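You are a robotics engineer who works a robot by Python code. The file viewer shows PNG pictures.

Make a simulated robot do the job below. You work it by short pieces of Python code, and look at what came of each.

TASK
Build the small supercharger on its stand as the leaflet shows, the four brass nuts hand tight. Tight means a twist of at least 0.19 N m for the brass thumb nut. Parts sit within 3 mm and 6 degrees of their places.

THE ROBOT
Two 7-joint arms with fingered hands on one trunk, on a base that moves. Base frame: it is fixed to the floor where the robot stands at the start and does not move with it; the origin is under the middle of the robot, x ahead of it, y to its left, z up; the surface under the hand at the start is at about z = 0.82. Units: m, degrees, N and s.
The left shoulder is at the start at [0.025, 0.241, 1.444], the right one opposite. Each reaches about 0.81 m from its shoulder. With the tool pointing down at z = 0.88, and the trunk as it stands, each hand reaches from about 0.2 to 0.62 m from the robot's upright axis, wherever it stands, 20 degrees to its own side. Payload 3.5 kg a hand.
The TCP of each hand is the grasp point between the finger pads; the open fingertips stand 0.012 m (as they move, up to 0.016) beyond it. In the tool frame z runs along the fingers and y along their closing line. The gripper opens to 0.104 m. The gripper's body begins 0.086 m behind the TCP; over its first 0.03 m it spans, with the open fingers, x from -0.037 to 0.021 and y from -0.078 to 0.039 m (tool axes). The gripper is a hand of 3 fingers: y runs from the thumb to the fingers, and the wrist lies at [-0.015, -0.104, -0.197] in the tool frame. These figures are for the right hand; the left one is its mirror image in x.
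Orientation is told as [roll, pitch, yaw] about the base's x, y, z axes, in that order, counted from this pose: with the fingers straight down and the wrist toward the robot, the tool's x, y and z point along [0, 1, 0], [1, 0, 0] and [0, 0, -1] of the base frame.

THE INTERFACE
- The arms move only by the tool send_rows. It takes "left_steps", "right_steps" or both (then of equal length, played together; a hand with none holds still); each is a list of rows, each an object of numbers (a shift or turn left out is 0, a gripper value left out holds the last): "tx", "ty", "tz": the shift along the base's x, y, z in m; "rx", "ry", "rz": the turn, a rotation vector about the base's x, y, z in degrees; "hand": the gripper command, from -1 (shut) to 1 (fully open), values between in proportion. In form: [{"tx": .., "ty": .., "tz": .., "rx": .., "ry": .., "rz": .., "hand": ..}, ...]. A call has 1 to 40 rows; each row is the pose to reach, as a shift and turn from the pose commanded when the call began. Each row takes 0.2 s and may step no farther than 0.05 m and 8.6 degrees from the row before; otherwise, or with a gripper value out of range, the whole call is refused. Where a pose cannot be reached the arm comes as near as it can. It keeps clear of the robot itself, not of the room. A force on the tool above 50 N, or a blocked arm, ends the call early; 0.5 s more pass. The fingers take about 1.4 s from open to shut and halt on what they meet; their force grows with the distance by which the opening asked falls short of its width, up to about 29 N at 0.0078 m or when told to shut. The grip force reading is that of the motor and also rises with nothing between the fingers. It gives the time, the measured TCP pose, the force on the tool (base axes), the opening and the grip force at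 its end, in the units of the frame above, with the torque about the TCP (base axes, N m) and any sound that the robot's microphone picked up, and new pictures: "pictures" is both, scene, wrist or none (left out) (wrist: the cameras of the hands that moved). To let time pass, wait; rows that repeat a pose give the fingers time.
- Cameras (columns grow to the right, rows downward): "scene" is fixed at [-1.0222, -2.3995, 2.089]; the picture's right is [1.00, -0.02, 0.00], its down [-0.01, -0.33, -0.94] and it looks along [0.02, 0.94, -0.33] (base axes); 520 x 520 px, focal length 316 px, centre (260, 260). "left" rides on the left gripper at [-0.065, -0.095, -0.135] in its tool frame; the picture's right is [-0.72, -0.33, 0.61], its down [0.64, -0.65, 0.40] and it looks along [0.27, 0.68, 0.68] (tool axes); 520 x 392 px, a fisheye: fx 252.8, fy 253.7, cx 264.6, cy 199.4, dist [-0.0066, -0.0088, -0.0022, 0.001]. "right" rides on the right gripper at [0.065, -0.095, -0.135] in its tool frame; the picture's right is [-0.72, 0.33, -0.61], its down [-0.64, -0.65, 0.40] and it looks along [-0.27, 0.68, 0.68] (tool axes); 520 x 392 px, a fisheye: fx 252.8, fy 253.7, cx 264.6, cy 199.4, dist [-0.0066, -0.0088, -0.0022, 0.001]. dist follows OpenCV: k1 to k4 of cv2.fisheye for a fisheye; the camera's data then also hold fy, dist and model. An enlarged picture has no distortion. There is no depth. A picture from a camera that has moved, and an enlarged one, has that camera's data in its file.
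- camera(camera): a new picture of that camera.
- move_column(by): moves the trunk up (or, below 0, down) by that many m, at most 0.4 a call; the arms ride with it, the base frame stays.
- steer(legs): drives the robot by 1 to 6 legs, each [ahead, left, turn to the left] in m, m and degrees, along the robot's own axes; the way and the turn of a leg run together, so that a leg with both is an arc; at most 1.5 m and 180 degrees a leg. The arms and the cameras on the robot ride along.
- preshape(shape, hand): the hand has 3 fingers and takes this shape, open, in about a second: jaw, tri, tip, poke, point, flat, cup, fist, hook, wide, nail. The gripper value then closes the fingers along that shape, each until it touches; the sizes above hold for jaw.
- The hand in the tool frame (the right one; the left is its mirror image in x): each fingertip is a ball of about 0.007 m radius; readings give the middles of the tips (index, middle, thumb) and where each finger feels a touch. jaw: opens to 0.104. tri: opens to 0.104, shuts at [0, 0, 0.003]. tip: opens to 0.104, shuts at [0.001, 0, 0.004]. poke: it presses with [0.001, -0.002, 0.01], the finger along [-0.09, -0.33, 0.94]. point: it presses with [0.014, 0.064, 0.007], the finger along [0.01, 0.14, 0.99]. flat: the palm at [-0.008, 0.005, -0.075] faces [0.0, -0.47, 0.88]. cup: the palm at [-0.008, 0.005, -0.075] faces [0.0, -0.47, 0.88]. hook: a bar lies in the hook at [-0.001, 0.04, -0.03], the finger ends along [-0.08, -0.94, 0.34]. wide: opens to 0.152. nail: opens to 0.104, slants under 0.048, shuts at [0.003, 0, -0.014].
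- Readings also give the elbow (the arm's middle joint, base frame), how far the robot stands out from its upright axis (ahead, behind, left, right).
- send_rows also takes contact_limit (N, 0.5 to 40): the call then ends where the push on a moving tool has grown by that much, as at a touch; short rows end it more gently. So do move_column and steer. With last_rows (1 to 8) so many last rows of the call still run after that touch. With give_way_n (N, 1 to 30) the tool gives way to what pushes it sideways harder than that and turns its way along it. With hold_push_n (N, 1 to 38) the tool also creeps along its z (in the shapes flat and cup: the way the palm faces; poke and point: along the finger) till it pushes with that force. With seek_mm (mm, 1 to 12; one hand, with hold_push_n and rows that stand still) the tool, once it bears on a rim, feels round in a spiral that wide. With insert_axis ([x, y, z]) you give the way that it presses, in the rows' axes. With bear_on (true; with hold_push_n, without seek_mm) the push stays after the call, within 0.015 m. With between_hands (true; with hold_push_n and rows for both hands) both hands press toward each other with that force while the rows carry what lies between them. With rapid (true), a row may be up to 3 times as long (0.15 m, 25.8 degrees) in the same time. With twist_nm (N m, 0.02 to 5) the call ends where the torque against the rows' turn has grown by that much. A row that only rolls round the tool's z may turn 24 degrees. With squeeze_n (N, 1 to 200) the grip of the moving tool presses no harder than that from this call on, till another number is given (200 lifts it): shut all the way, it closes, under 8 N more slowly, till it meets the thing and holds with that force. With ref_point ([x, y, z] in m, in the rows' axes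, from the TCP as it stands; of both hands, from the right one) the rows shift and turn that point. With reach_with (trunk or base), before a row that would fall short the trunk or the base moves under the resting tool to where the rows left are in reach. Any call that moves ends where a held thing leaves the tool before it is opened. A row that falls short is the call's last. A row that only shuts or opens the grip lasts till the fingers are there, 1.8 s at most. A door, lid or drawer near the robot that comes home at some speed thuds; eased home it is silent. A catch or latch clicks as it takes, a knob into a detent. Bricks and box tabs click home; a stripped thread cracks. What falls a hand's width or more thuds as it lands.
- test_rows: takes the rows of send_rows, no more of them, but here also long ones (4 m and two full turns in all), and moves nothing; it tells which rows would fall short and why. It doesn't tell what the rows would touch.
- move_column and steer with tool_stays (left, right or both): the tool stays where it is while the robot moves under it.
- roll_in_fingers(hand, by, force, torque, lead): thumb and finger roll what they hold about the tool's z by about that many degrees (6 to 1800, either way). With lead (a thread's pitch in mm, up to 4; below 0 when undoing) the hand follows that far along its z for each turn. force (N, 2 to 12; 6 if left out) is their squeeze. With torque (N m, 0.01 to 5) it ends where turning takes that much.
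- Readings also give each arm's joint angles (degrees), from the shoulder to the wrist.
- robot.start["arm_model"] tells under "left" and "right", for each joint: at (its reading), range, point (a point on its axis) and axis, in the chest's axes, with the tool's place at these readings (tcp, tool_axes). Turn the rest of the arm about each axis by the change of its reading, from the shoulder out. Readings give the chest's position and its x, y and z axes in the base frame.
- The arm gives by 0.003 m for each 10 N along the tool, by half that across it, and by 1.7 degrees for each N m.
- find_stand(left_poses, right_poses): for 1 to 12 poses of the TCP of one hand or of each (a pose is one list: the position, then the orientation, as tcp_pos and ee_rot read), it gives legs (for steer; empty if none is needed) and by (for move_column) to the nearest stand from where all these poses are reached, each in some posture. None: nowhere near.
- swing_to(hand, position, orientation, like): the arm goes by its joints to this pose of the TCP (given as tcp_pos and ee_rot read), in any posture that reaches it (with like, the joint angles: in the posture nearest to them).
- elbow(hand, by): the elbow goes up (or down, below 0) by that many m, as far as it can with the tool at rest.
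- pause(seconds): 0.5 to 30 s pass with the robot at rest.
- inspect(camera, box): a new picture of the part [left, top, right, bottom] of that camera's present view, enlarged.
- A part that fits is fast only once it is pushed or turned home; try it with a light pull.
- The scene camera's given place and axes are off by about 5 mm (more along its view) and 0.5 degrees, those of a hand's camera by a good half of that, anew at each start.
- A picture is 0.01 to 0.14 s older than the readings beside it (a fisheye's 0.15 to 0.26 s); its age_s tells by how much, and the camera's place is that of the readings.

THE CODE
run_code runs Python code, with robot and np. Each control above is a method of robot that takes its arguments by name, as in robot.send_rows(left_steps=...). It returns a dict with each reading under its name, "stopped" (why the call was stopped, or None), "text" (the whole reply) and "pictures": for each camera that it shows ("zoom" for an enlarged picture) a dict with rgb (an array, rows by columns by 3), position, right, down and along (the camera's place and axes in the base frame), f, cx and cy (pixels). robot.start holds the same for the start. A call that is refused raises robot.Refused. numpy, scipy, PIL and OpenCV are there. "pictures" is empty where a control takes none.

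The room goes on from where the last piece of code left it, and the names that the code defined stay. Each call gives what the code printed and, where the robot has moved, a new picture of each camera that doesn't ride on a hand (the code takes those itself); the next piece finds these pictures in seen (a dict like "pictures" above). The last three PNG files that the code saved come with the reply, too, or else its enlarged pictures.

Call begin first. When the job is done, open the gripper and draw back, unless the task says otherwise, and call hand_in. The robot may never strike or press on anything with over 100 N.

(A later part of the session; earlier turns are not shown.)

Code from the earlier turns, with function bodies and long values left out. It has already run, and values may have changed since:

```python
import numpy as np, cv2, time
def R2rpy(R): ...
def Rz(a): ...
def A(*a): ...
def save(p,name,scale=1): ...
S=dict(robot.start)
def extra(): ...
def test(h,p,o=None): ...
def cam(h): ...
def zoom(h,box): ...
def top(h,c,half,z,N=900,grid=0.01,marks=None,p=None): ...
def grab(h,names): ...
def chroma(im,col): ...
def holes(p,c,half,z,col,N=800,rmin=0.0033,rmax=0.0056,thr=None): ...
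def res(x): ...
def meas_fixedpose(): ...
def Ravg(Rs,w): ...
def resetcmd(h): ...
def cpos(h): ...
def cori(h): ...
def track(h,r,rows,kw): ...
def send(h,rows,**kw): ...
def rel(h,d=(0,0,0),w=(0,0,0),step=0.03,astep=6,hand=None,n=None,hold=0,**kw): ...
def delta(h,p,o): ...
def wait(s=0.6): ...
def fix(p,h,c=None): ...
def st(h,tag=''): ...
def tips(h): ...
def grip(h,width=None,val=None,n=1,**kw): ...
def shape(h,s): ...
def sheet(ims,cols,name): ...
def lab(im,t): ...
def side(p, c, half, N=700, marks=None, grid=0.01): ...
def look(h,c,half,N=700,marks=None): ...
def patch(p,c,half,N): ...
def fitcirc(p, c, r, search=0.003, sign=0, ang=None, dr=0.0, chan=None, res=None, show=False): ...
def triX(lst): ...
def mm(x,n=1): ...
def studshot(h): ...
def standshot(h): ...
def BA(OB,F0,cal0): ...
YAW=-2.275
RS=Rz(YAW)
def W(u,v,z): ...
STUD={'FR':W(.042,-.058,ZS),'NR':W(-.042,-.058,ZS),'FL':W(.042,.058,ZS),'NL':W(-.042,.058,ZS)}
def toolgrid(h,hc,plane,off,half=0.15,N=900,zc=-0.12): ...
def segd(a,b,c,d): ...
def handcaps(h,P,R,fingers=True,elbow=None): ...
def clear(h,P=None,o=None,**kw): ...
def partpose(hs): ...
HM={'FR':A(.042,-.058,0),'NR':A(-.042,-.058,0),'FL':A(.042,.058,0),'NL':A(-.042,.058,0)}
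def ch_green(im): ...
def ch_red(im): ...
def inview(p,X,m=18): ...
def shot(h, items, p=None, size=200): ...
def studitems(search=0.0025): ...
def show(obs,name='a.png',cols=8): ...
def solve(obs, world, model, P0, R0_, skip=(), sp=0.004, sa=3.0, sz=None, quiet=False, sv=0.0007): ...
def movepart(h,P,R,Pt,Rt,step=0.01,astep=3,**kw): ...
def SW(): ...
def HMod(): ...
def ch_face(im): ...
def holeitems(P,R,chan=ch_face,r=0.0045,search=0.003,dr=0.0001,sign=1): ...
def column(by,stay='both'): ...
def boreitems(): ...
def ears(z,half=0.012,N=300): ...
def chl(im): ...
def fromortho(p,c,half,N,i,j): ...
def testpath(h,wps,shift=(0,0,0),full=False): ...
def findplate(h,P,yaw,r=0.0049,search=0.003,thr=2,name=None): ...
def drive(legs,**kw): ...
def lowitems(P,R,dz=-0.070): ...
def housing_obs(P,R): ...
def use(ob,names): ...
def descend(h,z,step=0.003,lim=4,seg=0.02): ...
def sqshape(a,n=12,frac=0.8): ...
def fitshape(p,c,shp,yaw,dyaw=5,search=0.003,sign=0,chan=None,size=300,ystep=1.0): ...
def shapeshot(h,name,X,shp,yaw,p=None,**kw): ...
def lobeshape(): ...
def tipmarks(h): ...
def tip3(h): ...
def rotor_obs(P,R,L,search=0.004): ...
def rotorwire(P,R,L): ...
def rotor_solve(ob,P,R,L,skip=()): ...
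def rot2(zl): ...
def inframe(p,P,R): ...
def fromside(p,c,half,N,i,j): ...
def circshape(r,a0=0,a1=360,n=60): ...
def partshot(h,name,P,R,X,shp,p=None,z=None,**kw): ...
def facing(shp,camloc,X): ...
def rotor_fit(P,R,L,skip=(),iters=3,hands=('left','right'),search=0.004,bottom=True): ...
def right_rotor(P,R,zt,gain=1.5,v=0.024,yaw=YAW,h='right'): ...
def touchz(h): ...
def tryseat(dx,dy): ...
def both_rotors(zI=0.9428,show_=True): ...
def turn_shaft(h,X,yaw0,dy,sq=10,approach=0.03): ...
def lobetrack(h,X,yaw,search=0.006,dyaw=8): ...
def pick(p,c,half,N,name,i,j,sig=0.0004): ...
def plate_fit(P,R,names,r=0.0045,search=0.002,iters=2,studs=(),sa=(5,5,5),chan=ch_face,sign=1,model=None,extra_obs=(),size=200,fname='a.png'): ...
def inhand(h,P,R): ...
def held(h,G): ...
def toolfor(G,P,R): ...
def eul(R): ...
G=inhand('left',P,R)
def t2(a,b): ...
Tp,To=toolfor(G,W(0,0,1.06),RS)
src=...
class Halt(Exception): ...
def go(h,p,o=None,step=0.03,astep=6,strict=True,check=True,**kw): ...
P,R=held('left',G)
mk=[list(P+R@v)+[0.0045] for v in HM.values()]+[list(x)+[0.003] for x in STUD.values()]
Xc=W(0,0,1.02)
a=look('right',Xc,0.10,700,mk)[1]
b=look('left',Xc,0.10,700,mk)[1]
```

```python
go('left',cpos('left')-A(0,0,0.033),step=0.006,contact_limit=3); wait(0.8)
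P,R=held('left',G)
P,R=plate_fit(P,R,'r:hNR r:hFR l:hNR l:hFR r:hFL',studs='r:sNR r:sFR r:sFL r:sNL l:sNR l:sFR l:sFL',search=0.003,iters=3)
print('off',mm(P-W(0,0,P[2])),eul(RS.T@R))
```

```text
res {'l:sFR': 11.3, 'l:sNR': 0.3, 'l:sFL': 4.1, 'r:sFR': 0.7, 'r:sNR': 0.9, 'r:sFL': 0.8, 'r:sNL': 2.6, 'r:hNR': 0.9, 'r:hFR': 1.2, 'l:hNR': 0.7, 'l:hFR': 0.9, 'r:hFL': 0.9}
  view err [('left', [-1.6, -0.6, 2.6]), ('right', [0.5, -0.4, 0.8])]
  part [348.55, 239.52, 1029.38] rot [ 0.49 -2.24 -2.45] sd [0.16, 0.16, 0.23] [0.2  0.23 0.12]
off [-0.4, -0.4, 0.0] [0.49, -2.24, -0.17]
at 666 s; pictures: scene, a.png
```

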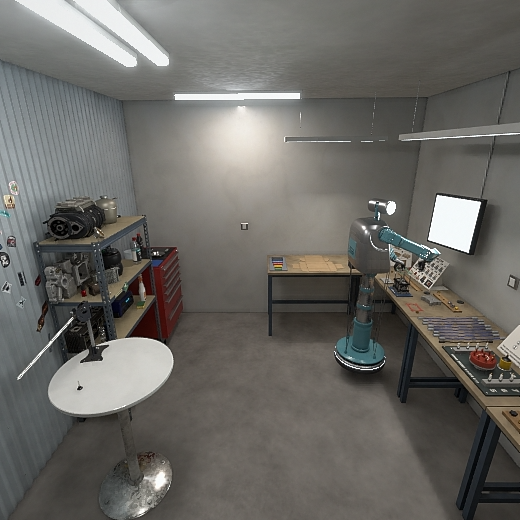

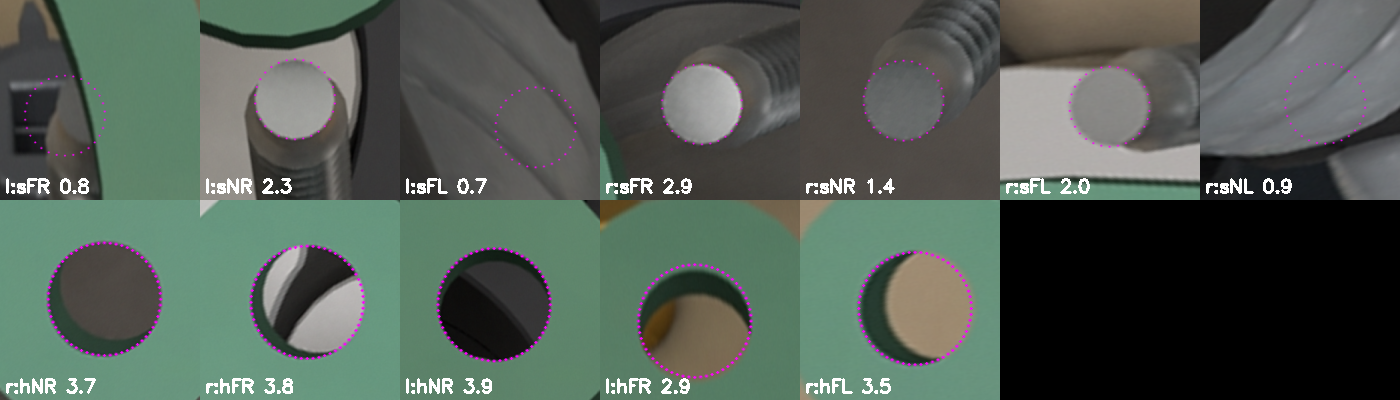

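```python
s=open('lib11.py').read().replace("P,R=solve(so+ob+list(extra_obs),","P,R=solve([o for o in so+ob if o['sc']>thr]+list(extra_obs),").replace("fname='a.png')","fname='a.png',thr=1.2)")
open('lib11.py','w').write(s); exec(s)
NM='r:hNR r:hFR l:hNR l:hFR r:hFL'; SD='r:sNR r:sFR r:sFL r:sNL l:sNR l:sFR'
P,R=plate_fit(P,R,NM,studs=SD,search=0.002,iters=2); print('off',mm(P-W(0,0,P[2])),eul(RS.T@R))
movepart('left',P,R,W(0,0,1.012),RS,step=0.005,contact_limit=3); wait(0.8); st('left')
P,R=plate_fit(W(0,0,1.012),RS,NM,studs=SD,search=0.002,iters=2); print('off',mm(P-W(0,0,P[2])),eul(RS.T@R))
```

```text
res {'l:sNR': 0.3, 'r:sFR': 0.1, 'r:sNR': 0.1, 'r:sFL': 0.6, 'r:hNR': 0.1, 'r:hFR': 0.3, 'l:hNR': 0.2, 'l:hFR': 0.5, 'r:hFL': 0.1}
  view err [('left', [-0.2, -0.3, 0.1]), ('right', [0.4, -0.2, 0.5])]
  part [348.23, 239.8, 1028.93] rot [ 0.79 -1.65 -2.31] sd [0.17, 0.17, 0.25] [0.21 0.23 0.11]
off [-0.7, -0.1, 0.0] [0.79, -1.65, -0.03]
 left t=668.4 p [314.0, 243.9, 1004.0] cmd [313.9, 244.4, 1003.3] rpy [-0.7, -1.8, 3.6] F [0.0, 0.5, -0.3] M [0.01, 0.02, 0.01] w 0.0109 gf 3.0 
  res {'r:hNR': 0.3, 'r:hFR': 0.4, 'l:hNR': 0.3, 'l:hFR': 0.4, 'r:hFL': 0.1}
  view err [('right', [0.0, -0.1, -0.2]), ('left', [-0.0, 0.1, 0.2])]
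  part [348.82, 239.37, 1011.95] rot [ 0.24 -0.04 -2.35] sd [0.59, 0.52, 0.66] [0.25 0.28 0.13]
off [-0.1, -0.5, 0.0] [0.24, -0.04, -0.08]
at 668 s; pictures: scene, a.png
```

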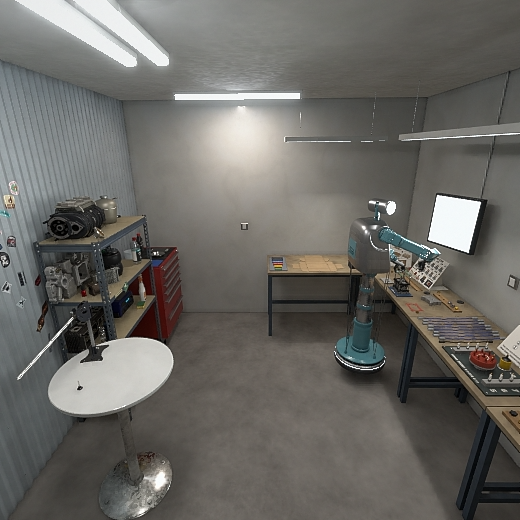

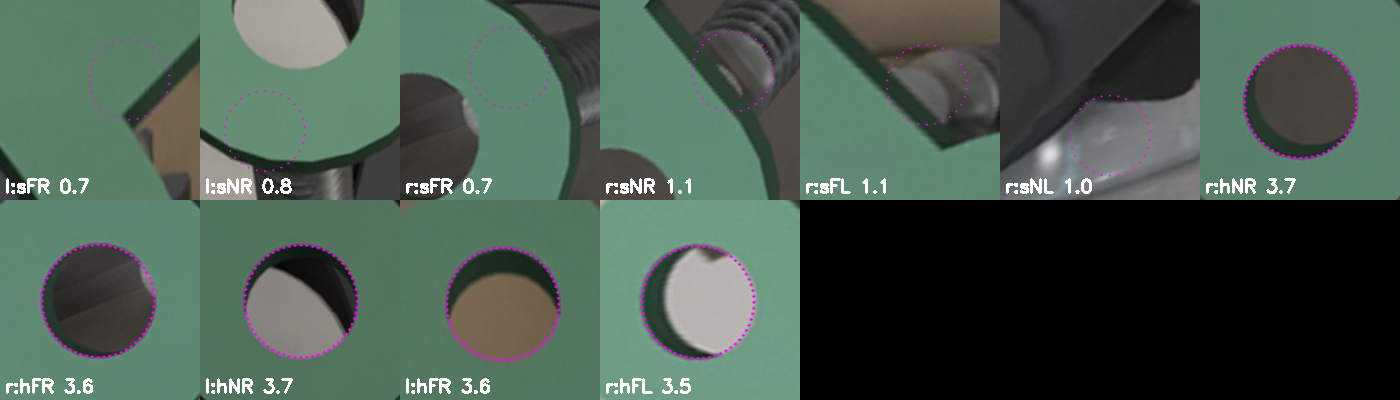

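```python
def holeviews(z,names='r:NR r:FR r:FL r:NL l:NR l:FR',half=0.011,N=280,fname='a.png',cols=6):
    ims=[]
    for n in names.split():
        h='left' if n[0]=='l' else 'right'; X=STUD[n[2:]].copy(); X[2]=z
        ims.append(lab(look(h,X,half,N)[1],n))
    sheet(ims,cols,fname); return ims
rel('left',[0,0.0003,-0.011],step=0.003,contact_limit=3); wait(0.6); st('left')
P,R=plate_fit(W(0,0,1.001),RS,NM,studs=SD,search=0.0015,iters=2,fname='b.png'); print('off',mm(P-W(0,0,P[2])),eul(RS.T@R))
_=holeviews(1.0)
```

```text
left t=670.2 p [313.0, 245.6, 992.6] cmd [313.7, 244.9, 992.3] rpy [-0.7, -1.8, 3.6] F [0.3, -0.3, 0.3] M [-0.03, 0.01, 0.0] w 0.0109 gf 2.6 
  res {'l:sNR': 0.4, 'r:sFR': 0.0, 'r:sNR': 0.2, 'r:sFL': 0.4, 'r:hNR': 0.2, 'r:hFR': 0.4, 'l:hNR': 0.3, 'l:hFR': 0.5, 'r:hFL': 0.2}
  view err [('left', [0.4, -0.4, 0.5]), ('right', [0.4, -0.2, 0.5])]
  part [349.28, 239.64, 1001.44] rot [ 0.24  0.06 -2.34] sd [0.16, 0.17, 0.26] [0.22 0.25 0.12]
off [0.3, -0.2, 0.0] [0.24, 0.06, -0.06]
at 670 s; pictures: scene, b.png, a.png
```

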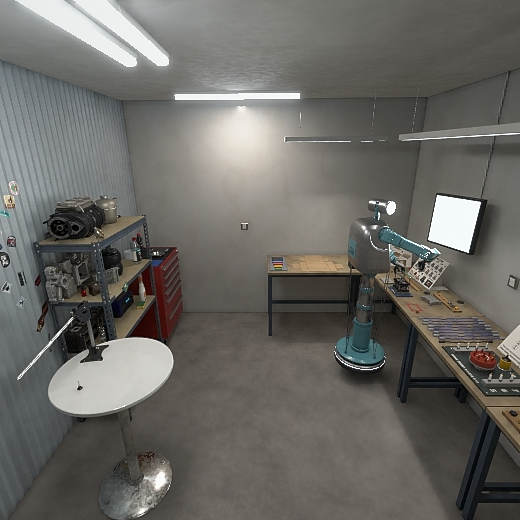

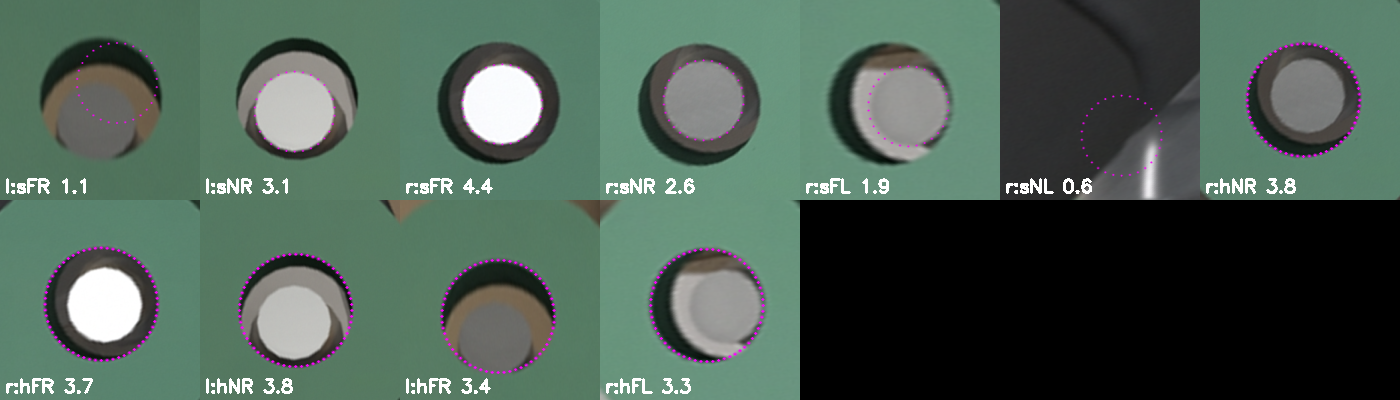

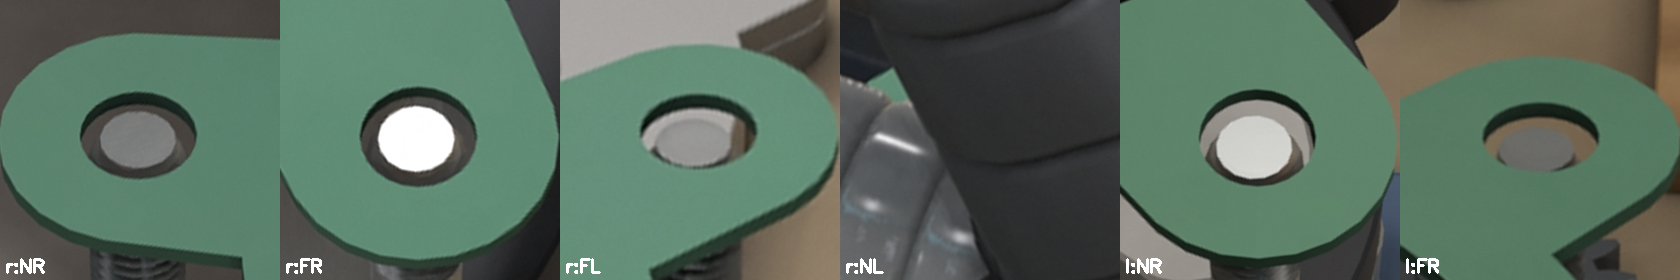

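```python
G=inhand('left',P,R)
rel('left',[-0.0003,0.0002,0],n=1)
ims=[]
for k in range(3):
    rel('left',[0,0,-0.008],step=0.002,contact_limit=2.5); wait(0.5); st('left')
    P,R=held('left',G); mk=[list(P+R@v)+[0.0045] for v in HM.values()]
    ims.append(look('right',P,0.085,600,mk)[1])
    if S['stopped']: break
    P2,R2=plate_fit(P,R,NM,search=0.003,iters=2,fname='b.png'); print(mm(P2-P),eul(RS.T@R2))
    if max(map(abs,eul(RS.T@R2)))>2: break
sheet(ims,3,'a.png')
```

```text
left t=672.3 p [313.3, 244.8, 984.3] cmd [313.4, 245.1, 984.3] rpy [-0.7, -1.8, 3.6] F [0.0, -0.2, 0.0] M [0.01, 0.01, -0.02] w 0.0109 gf 3.3 
  res {'r:hNR': 0.2, 'r:hFR': 0.2, 'l:hNR': 0.3, 'l:hFR': 0.4, 'r:hFL': 0.2}
  view err [('right', [0.1, -0.0, 0.0]), ('left', [-0.1, 0.0, -0.0])]
  part [348.04, 239.66, 992.7] rot [ 0.29  0.03 -2.32] sd [0.59, 0.52, 0.67] [0.26 0.29 0.13]
[-0.9, -0.2, -0.7] [0.29, 0.03, -0.04]
 left t=674.0 p [313.3, 245.0, 976.8] cmd [313.4, 245.1, 976.3] rpy [-0.7, -1.8, 3.6] F [0.3, 0.1, 0.9] M [-0.01, 0.0, 0.07] w 0.0109 gf 2.9 
  res {'r:hNR': 0.1, 'r:hFR': 0.2, 'l:hNR': 0.3, 'l:hFR': 0.4, 'r:hFL': 0.3}
  view err [('right', [0.1, -0.1, 0.1]), ('left', [-0.1, 0.1, -0.1])]
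  part [348.27, 239.69, 984.82] rot [ 0.28  0.1  -2.33] sd [0.6, 0.52, 0.68] [0.27 0.3  0.13]
[-0.7, -0.2, -0.6] [0.28, 0.1, -0.06]
 left t=675.8 p [314.4, 245.6, 968.3] cmd [313.4, 245.1, 968.3] rpy [-0.7, -2.0, 3.7] F [0.0, 0.2, -0.1] M [0.0, -0.01, -0.03] w 0.0109 gf 3.5 
  res {'r:hNR': 0.2, 'r:hFR': 0.2, 'l:hNR': 0.3, 'l:hFR': 0.4, 'r:hFL': 0.2}
  view err [('right', [0.3, 0.0, 0.1]), ('left', [-0.3, -0.0, -0.1])]
  part [348.73, 239.97, 976.96] rot [ 0.27  0.22 -2.29] sd [0.61, 0.53, 0.68] [0.27 0.3  0.13]
[-0.3, 0.1, -0.5] [0.27, 0.22, -0.01]
at 676 s; pictures: scene, b.png, a.png
```

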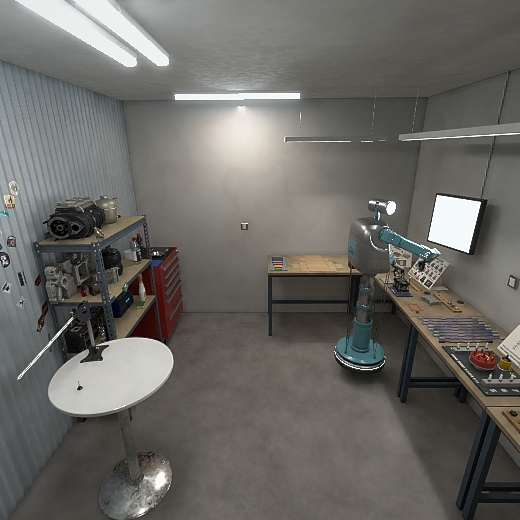

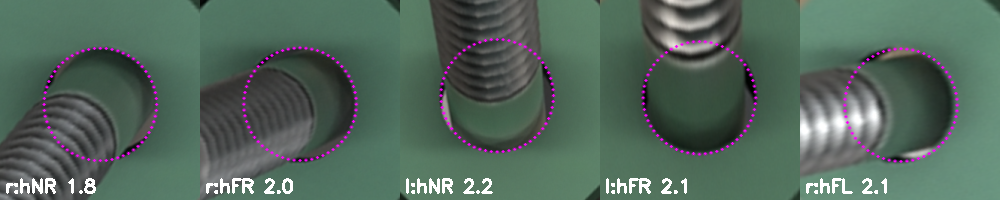

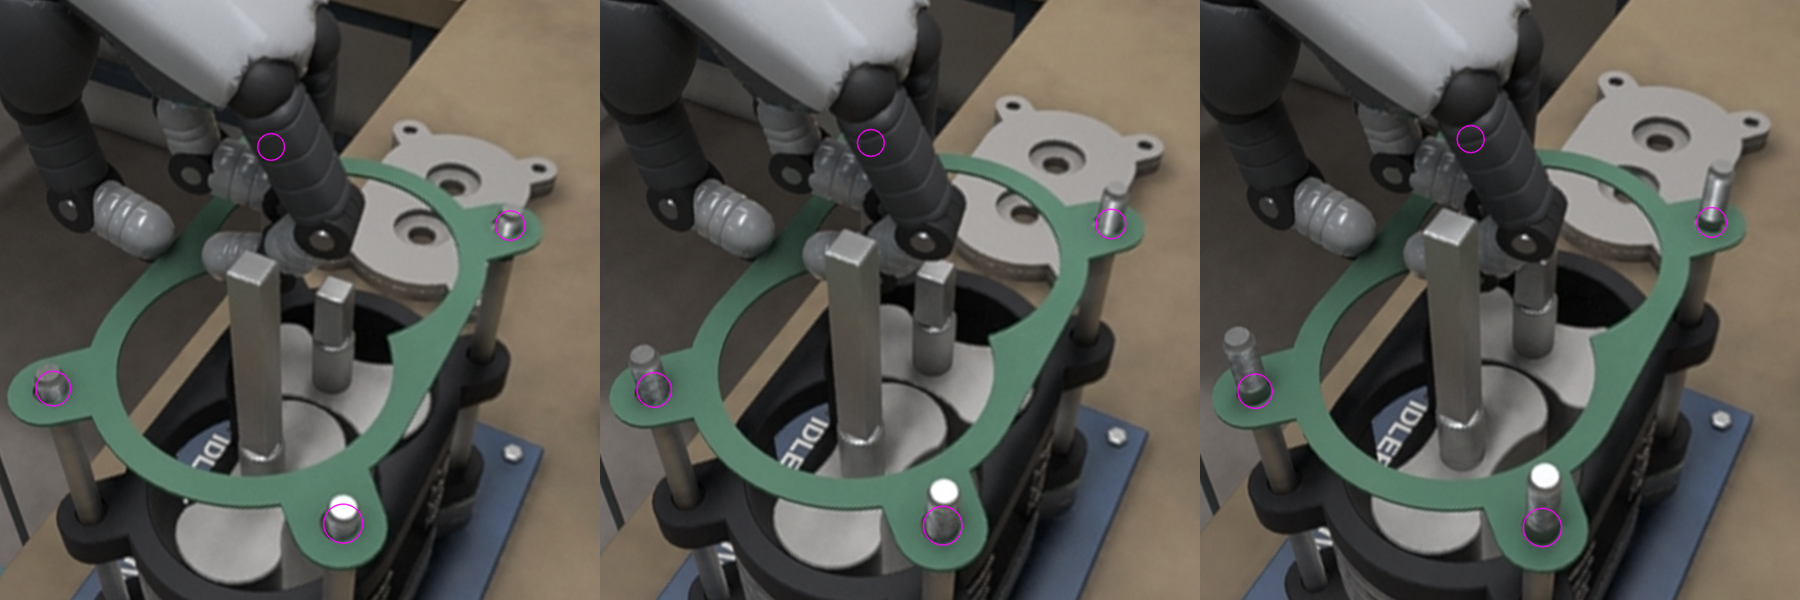

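```python
ims=[]
for k in range(2):
    rel('left',[0,0,-0.009],step=0.002,contact_limit=2); wait(0.5); st('left'); print(mm(touchz('left')))
    P,R=held('left',G); mk=[list(P+R@v)+[0.0045] for v in HM.values()]
    ims.append(look('right',P+A(0,0,0.01),0.075,700,mk)[1])
    if S['stopped']: break
sheet(ims,2,'a.png'); save(look('left',P+A(0,0,0.01),0.075,700,mk)[1],'b.png')
```

```text
left t=677.6 p [314.0, 244.4, 960.5] cmd [313.5, 245.0, 959.4] rpy [-0.7, -2.0, 3.7] F [-0.9, 0.7, 0.2] M [-0.01, 0.0, 0.04] w 0.0109 gf 2.9 
[[-4.4, 6.4, -9.3], [-3.5, -8.8, -8.7]]
 left t=679.6 p [312.4, 243.9, 950.3] cmd [313.4, 244.8, 950.4] rpy [-0.7, -2.0, 3.7] F [1.0, -0.3, 0.6] M [0.02, 0.03, -0.04] w 0.0099 gf 2.7 
[[-4.9, 6.9, -6.8], [-3.2, -9.7, -7.4]]
at 680 s; pictures: scene, a.png, b.png
```

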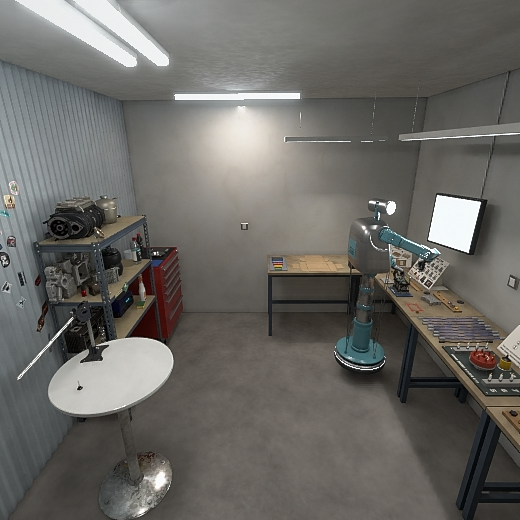

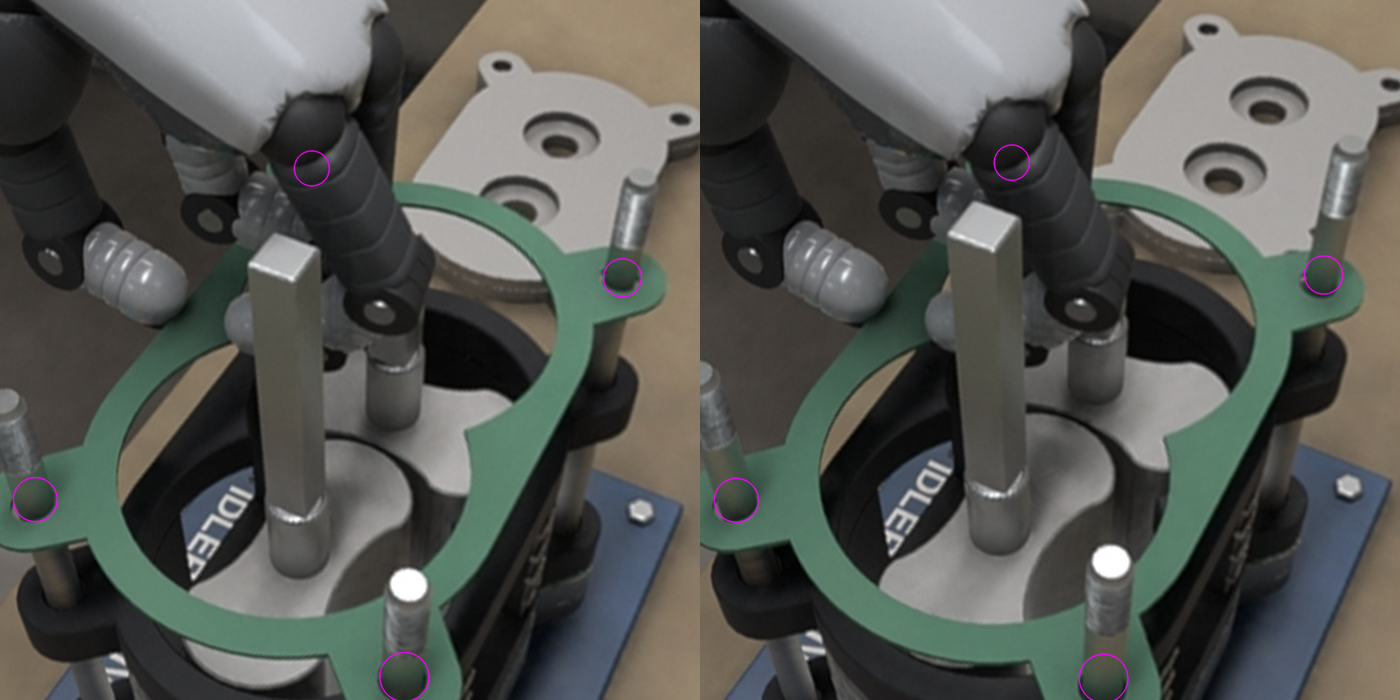

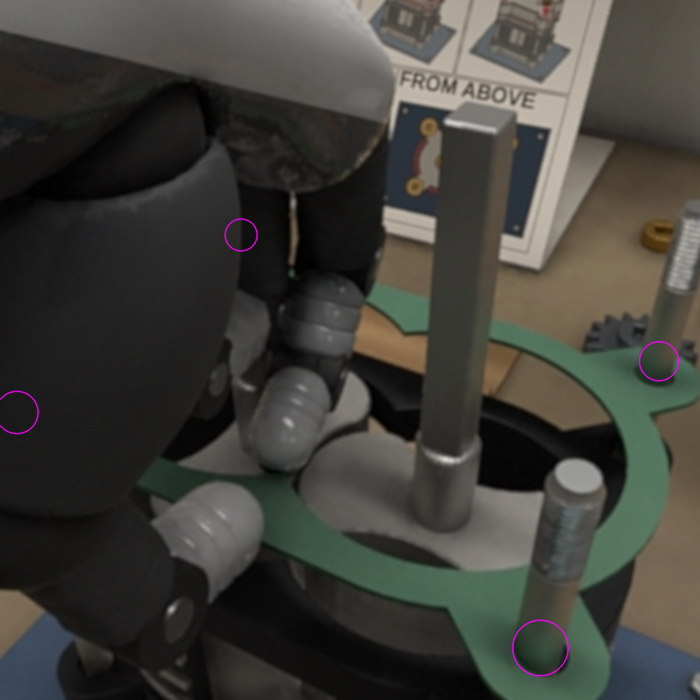

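```python
for k in range(4):
    rel('left',[0,0,-0.005],step=0.0015,contact_limit=2); wait(0.5); st('left'); tips('left'); print(mm(touchz('left')))
    if S['stopped'] or len(touchz('left'))>2 or abs(S['left_fingertips'][1][2]+0.054)>0.003: break
P,R=held('left',G); print(mm(P))
mk=[list(P+R@v)+[0.0045] for v in HM.values()]
sheet([look('right',P+A(0,0,0.01),0.075,700,mk)[1],look('left',P+A(0,0,0.01),0.075,700,mk)[1]],2,'a.png')
```

```text
left t=681.4 p [312.6, 245.3, 949.3] cmd [312.5, 244.1, 950.4] rpy [-0.6, -2.0, 3.6] F [-0.4, 0.4, 0.4] M [0.07, -0.02, -0.01] w 0.0001 gf 2.7 
   tips [[-4.1, 4.4, -12.5], [8.9, -3.9, -47.6], [-3.1, -7.7, -15.3]]
[[16.3, 35.8, -27.0]]
[348.0, 238.9, 959.7]
at 682 s; pictures: scene, a.png
```

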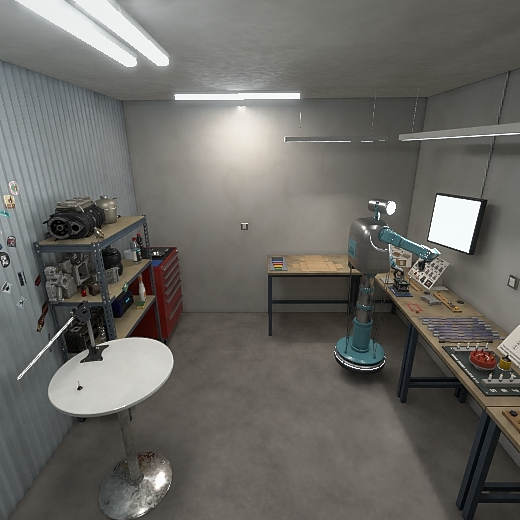

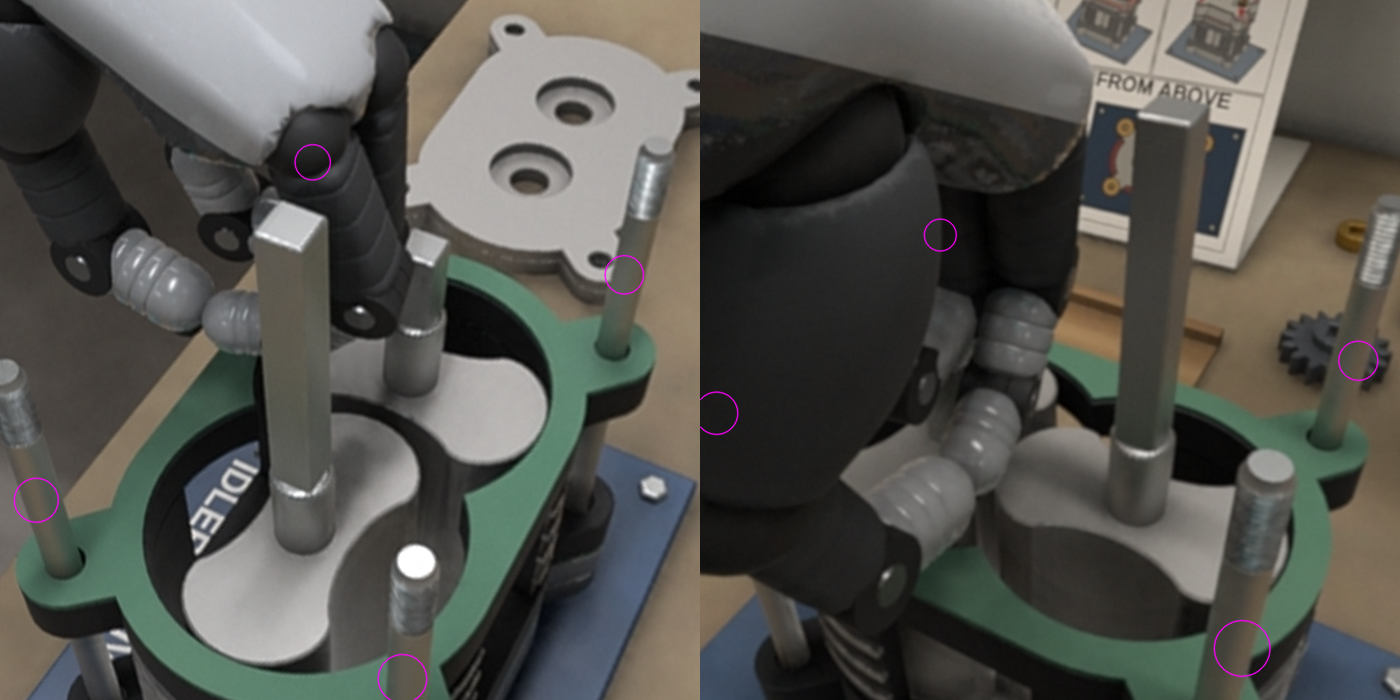

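```python
rel('left',[-0.003,0,0.003],step=0.002); rel('left',[0,0,0.10],step=0.012,contact_limit=4); st('left')
go('left',[0.40,0.36,1.08],[0,5,-40]); go('left',[0.47,0.42,1.10],[0,10,-65])
go('right',[0.45,0.18,1.09],[0,5,60]); go('right',W(0.02,0,1.085),[0,10,5]); wait(0.8)
RT=both_rotors(zI=0.9318,show_=False)
P,R=plate_fit(W(0,0,0.9335),RS,'r:hNR r:hFR r:hFL r:hNL l:hNR l:hFR l:hFL l:hNL',studs='r:sNR r:sFR r:sFL r:sNL l:sNR l:sFR l:sFL l:sNL',fname='c.png')
a=look('left',W(0,0.0,0.95),0.08,600)[1]; b=look('right',W(0,0.0,0.95),0.08,600)[1]
sheet([a,b],2,'b.png')
```

```text
left t=686.9 p [310.6, 244.2, 1053.5] cmd [310.0, 244.2, 1053.5] rpy [-0.6, -2.0, 3.7] F [-0.2, -0.1, 0.4] M [0.02, 0.0, -0.02] w 0.0001 gf 4.9 
  res {'l:sFR': 0.1, 'l:sNR': 0.1, 'l:sFL': 0.2, 'l:sNL': 0.2, 'r:sFR': 0.2, 'r:sNR': 0.2, 'r:sFL': 0.1, 'r:sNL': 0.2, 'l:lobe': 0.6, 'l:sq': 0.8, 'r:lobe': 0.6, 'r:sq': 0.7}
  view err [('left', [-0.3, -0.5, 0.2]), ('right', [0.2, -0.5, 0.4])]
  part [348.32, 215.95, 932.38] rot [-2.20e-01  5.00e-02  8.66e+01] sd [0.21, 0.3, 0.47] [0.18 0.16 0.05]
  dyaw [1.0, 2.0, -0.8, 1.6] journal [348.7, 215.8, 841.4] axis [-0.21  0.07]
  res {'l:sFR': 0.3, 'l:sNR': 0.3, 'l:sFL': 0.3, 'l:sNL': 0.3, 'r:sFR': 0.4, 'r:sNR': 0.3, 'r:sFL': 0.4, 'r:sNL': 0.2, 'l:lobe': 0.8, 'l:sq': 1.7, 'r:lobe': 0.7, 'r:sq': 1.5}
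  view err [('left', [-0.2, -0.6, 0.1]), ('right', [0.1, -0.5, 0.3])]
  part [349.87, 263.69, 931.78] rot [ 0.26  0.15 -1.1 ] sd [0.21, 0.26, 0.52] [0.33 0.34 0.05]
  dyaw [-0.6, 0.8, 0.6, 0.8] journal [349.6, 264.1, 840.8] axis [ 0.15 -0.27]
  res {'l:sFL': 0.2, 'l:sNL': 0.0, 'r:sFR': 0.2, 'r:sFL': 0.2, 'r:sNL': 0.1, 'r:hNR': 0.1, 'r:hFR': 0.2, 'r:hFL': 0.1, 'l:hNR': 0.2, 'l:hFR': 0.4, 'l:hFL': 0.1, 'l:hNL': 0.3}
  view err [('left', [-0.3, -0.6, 0.1]), ('right', [0.1, -0.5, 0.4])]
  part [349.09, 240.53, 933.02] rot [-0.07  0.16 -2.32] sd [0.17, 0.24, 0.46] [0.24 0.34 0.11]
at 696 s; pictures: scene, a.png, c.png, b.png
```

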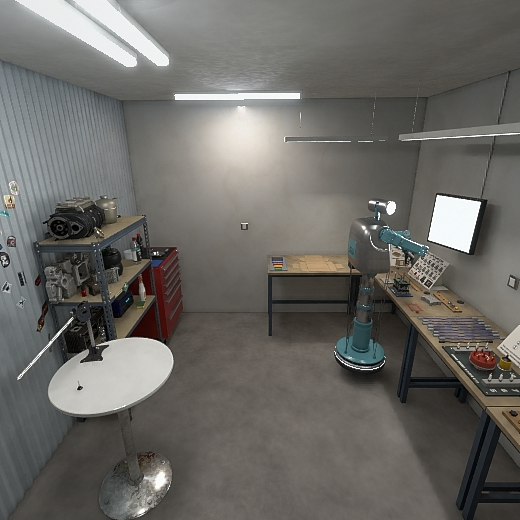

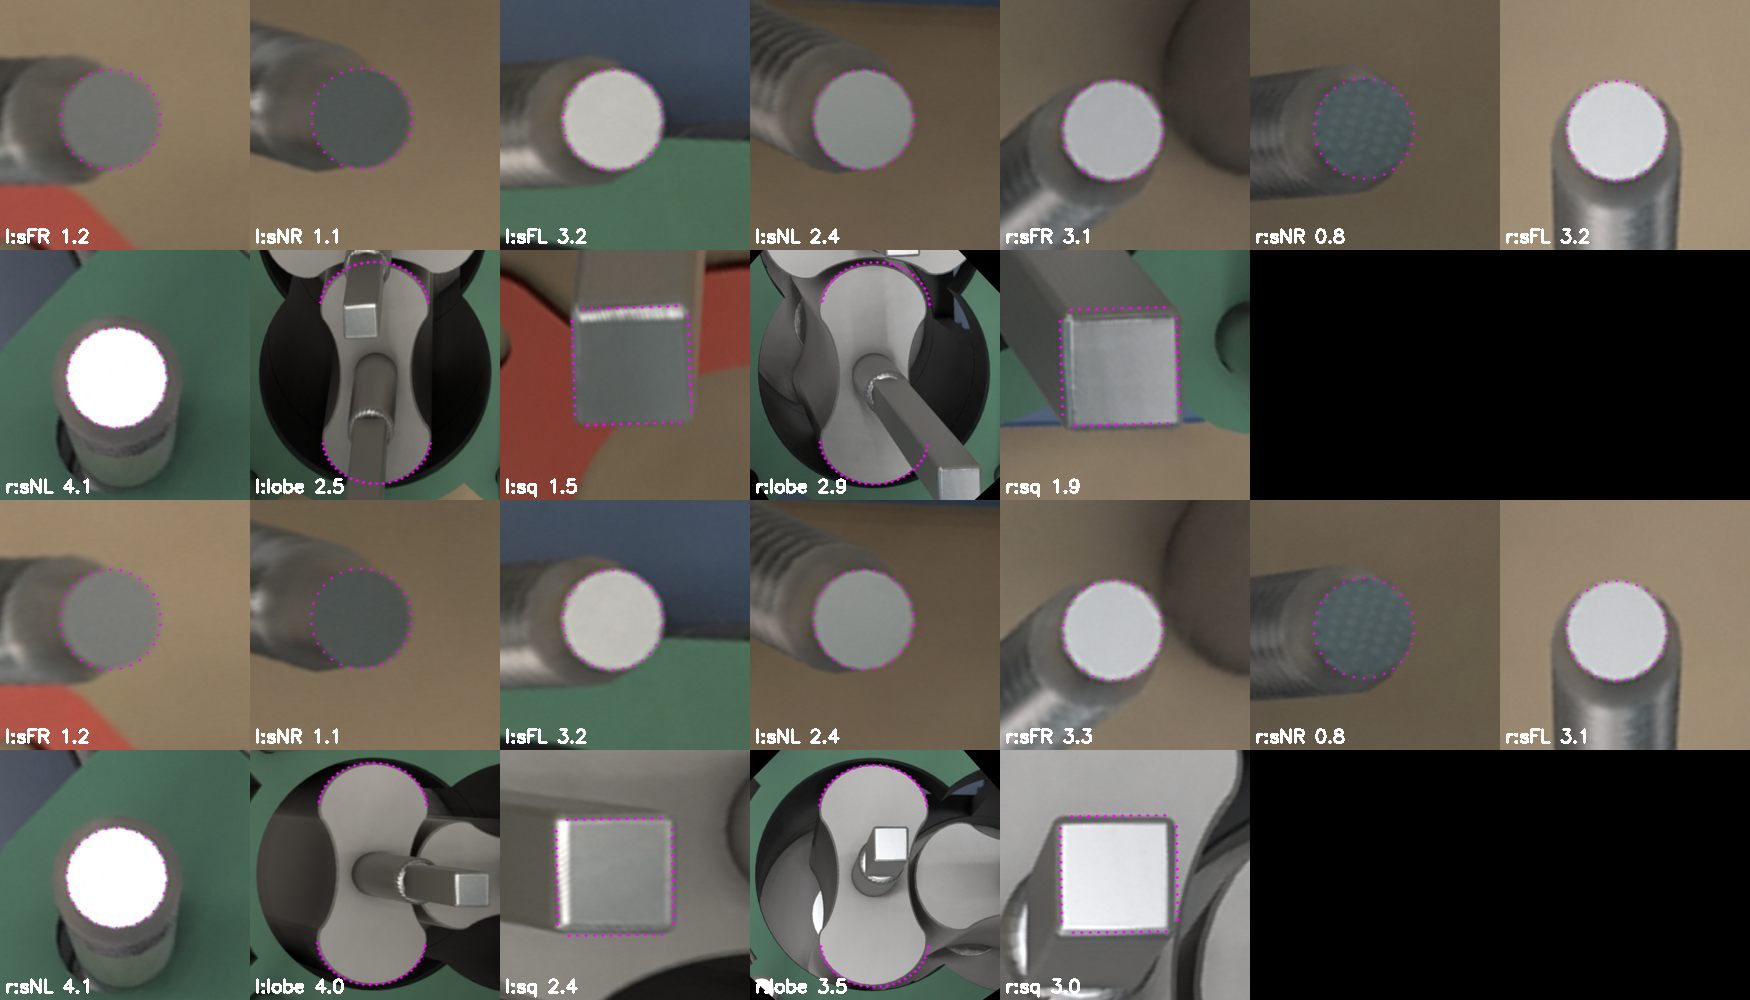

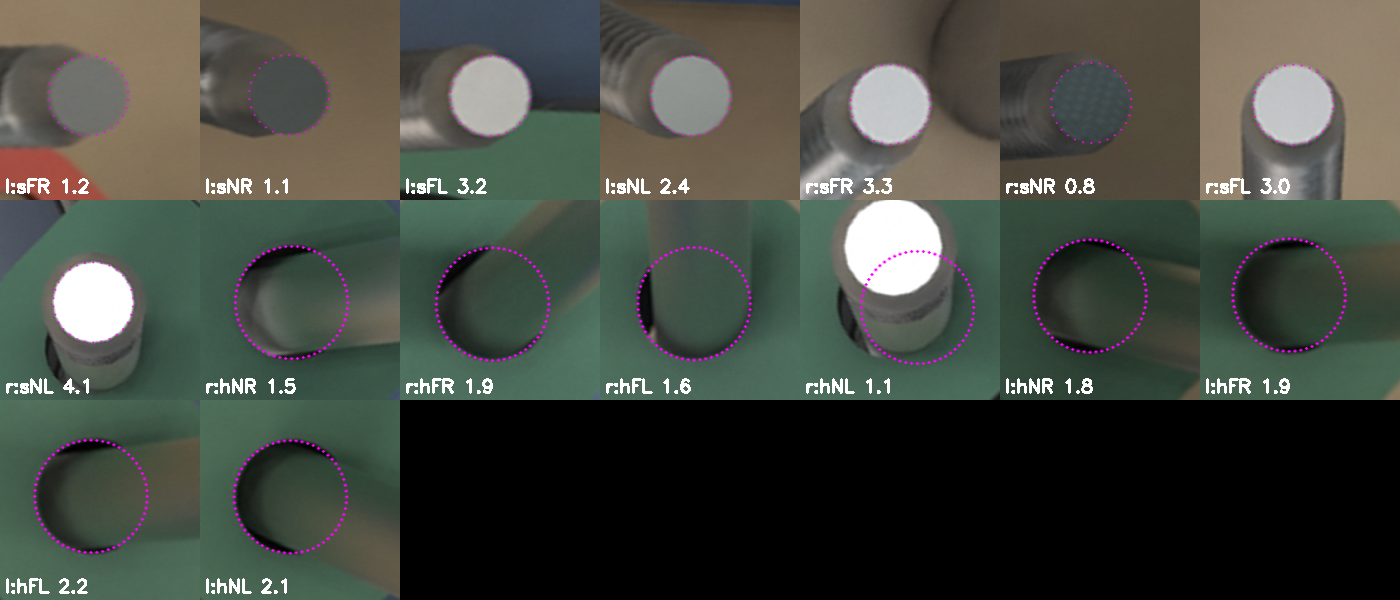

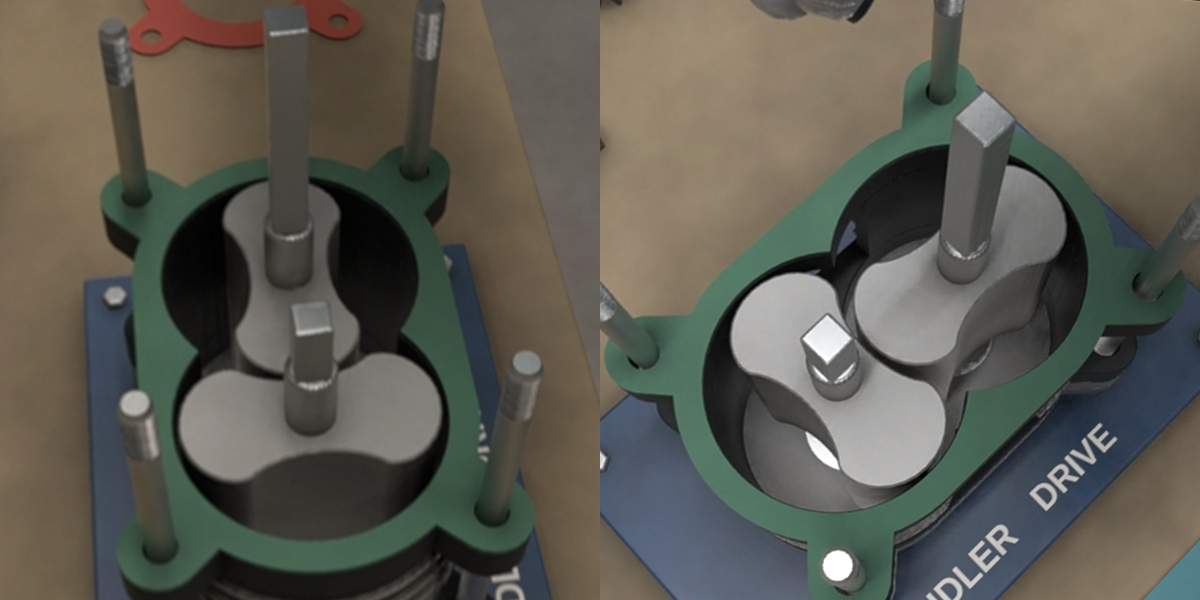

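```python
go('right',[0.38,0.08,1.10],[0,5,20])
shape('left','jaw'); grip('left',val=1,squeeze_n=20); st('left')
go('left',[0.38,0.50,1.03],[0,5,-20]); go('left',[0.35,0.50,0.95],[0,5,-5]); wait(0.6)
p1,im=top('left',[0.32,0.49],0.095,0.834,900); save(im,'a.png'); save(cam('left'),'b.png',2)
```

```text
left t=698.7 p [470.7, 419.5, 1097.6] cmd [470.2, 420.0, 1099.4] rpy [0.1, 9.8, -65.1] F [0.0, -0.2, -0.1] M [-0.03, 0.0, -0.01] w 0.0969 gf 0.0
at 704 s; pictures: scene, a.png, b.png
```

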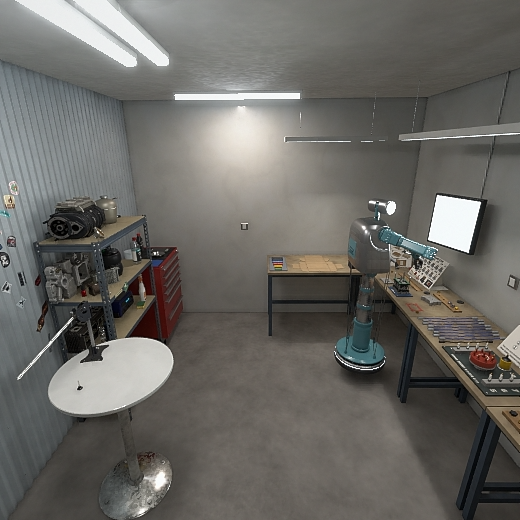

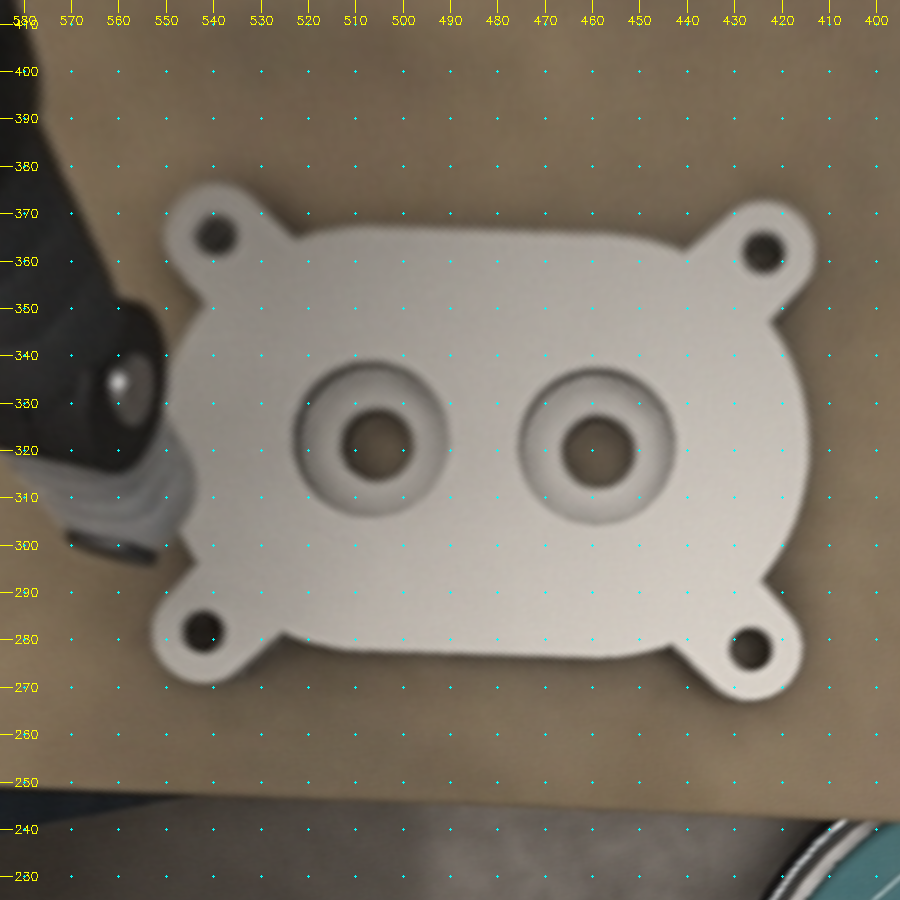

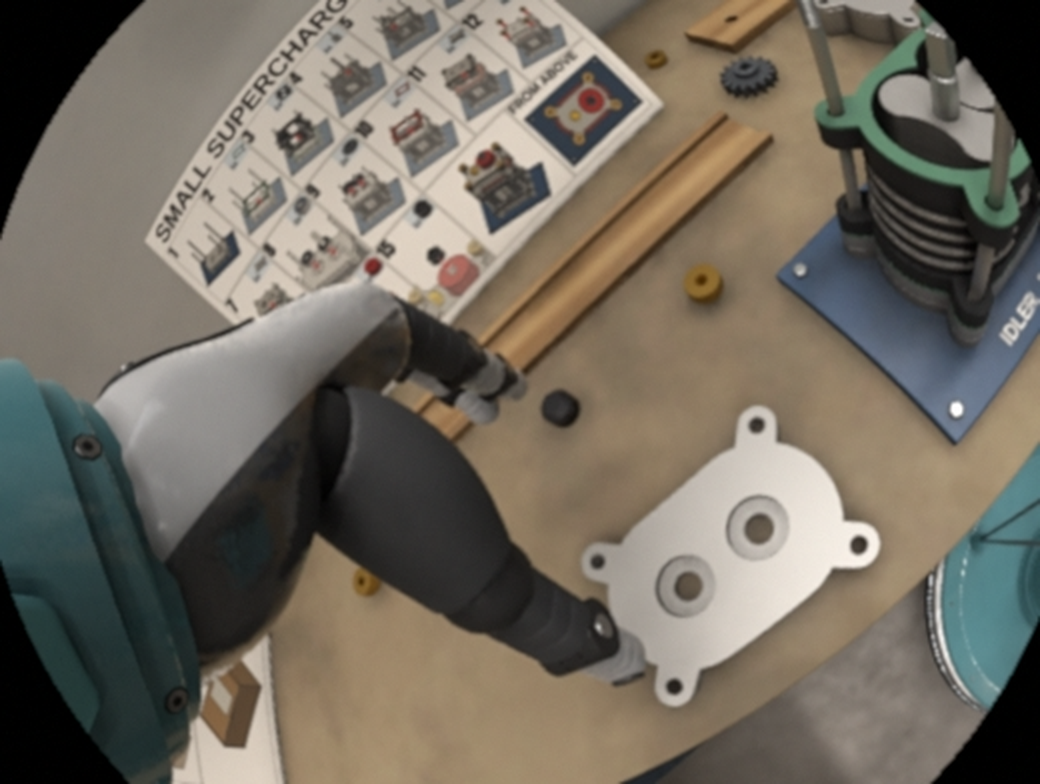

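```python
BP=partpose([A(.3655,.5397,.834),A(.362,.4238,.834),A(.282,.5423,.834),A(.278,.4267,.834)]); print(BP)
P,R=BP[0],Rz(BP[1])
ob1=shot('left',holeitems(P,R,r=0.0045,search=0.002,dr=0.0004))
go('left',[0.33,0.485,0.875],[0,0,BP[1]],step=0.02); wait(0.6); st('left'); tips('left')
ob2=shot('left',holeitems(P,R,r=0.0045,search=0.002,dr=0.0004))
show(ob1+ob2); print([round(o['r']*1000,2) for o in ob1+ob2])
P,R=solve([o for o in ob1+ob2 if o['sc']>2],{},HMod(),P,R,sa=(0.1,0.1,3))
save(look('left',P,0.085,800,tip3('left'))[1],'b.png')
T0=P+R@A(0,0.004,-0.003); print(testpath('left',[(T0,[0,0,BP[1]]),(T0+A(0,0,0.22),[0,0,BP[1]]),(W(0,0.004,1.05),[0,0,YAW]),(W(0,0.004,0.94),[0,0,YAW])]))
```

```text
(array([0.321875, 0.483125, 0.834   ]), np.float64(-1.8642128209016766), np.float64(0.00023852571478135548))
 left t=710.8 p [330.8, 484.8, 875.3] cmd [330.1, 485.0, 875.0] rpy [-0.3, 0.1, -1.8] F [0.4, -0.8, 0.3] M [-0.05, 0.02, 0.0] w 0.0969 gf 0.1 
   tips [[-6.0, 57.9, 2.2], [10.7, 58.9, 4.1], [0.1, -60.3, 0.6]]
[np.float64(5.0), np.float64(5.0), np.float64(4.8), np.float64(4.95), np.float64(4.95), np.float64(5.0), np.float64(4.5), np.float64(4.9)]
  res {'l:hFR': 0.1, 'l:hNR': 0.1, 'l:hFL': 0.4, 'l:hNL': 0.1}
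  view err [('left', [0.1, 0.0, 0.1]), ('left', [-0.1, -0.0, -0.1])]
  part [322.15, 483.07, 833.66] rot [-0.01  0.01 -1.79] sd [0.51, 0.51, 0.55] [0.09 0.1  0.1 ]
every row is in reach
at 715 s; pictures: scene, a.png, b.png
```

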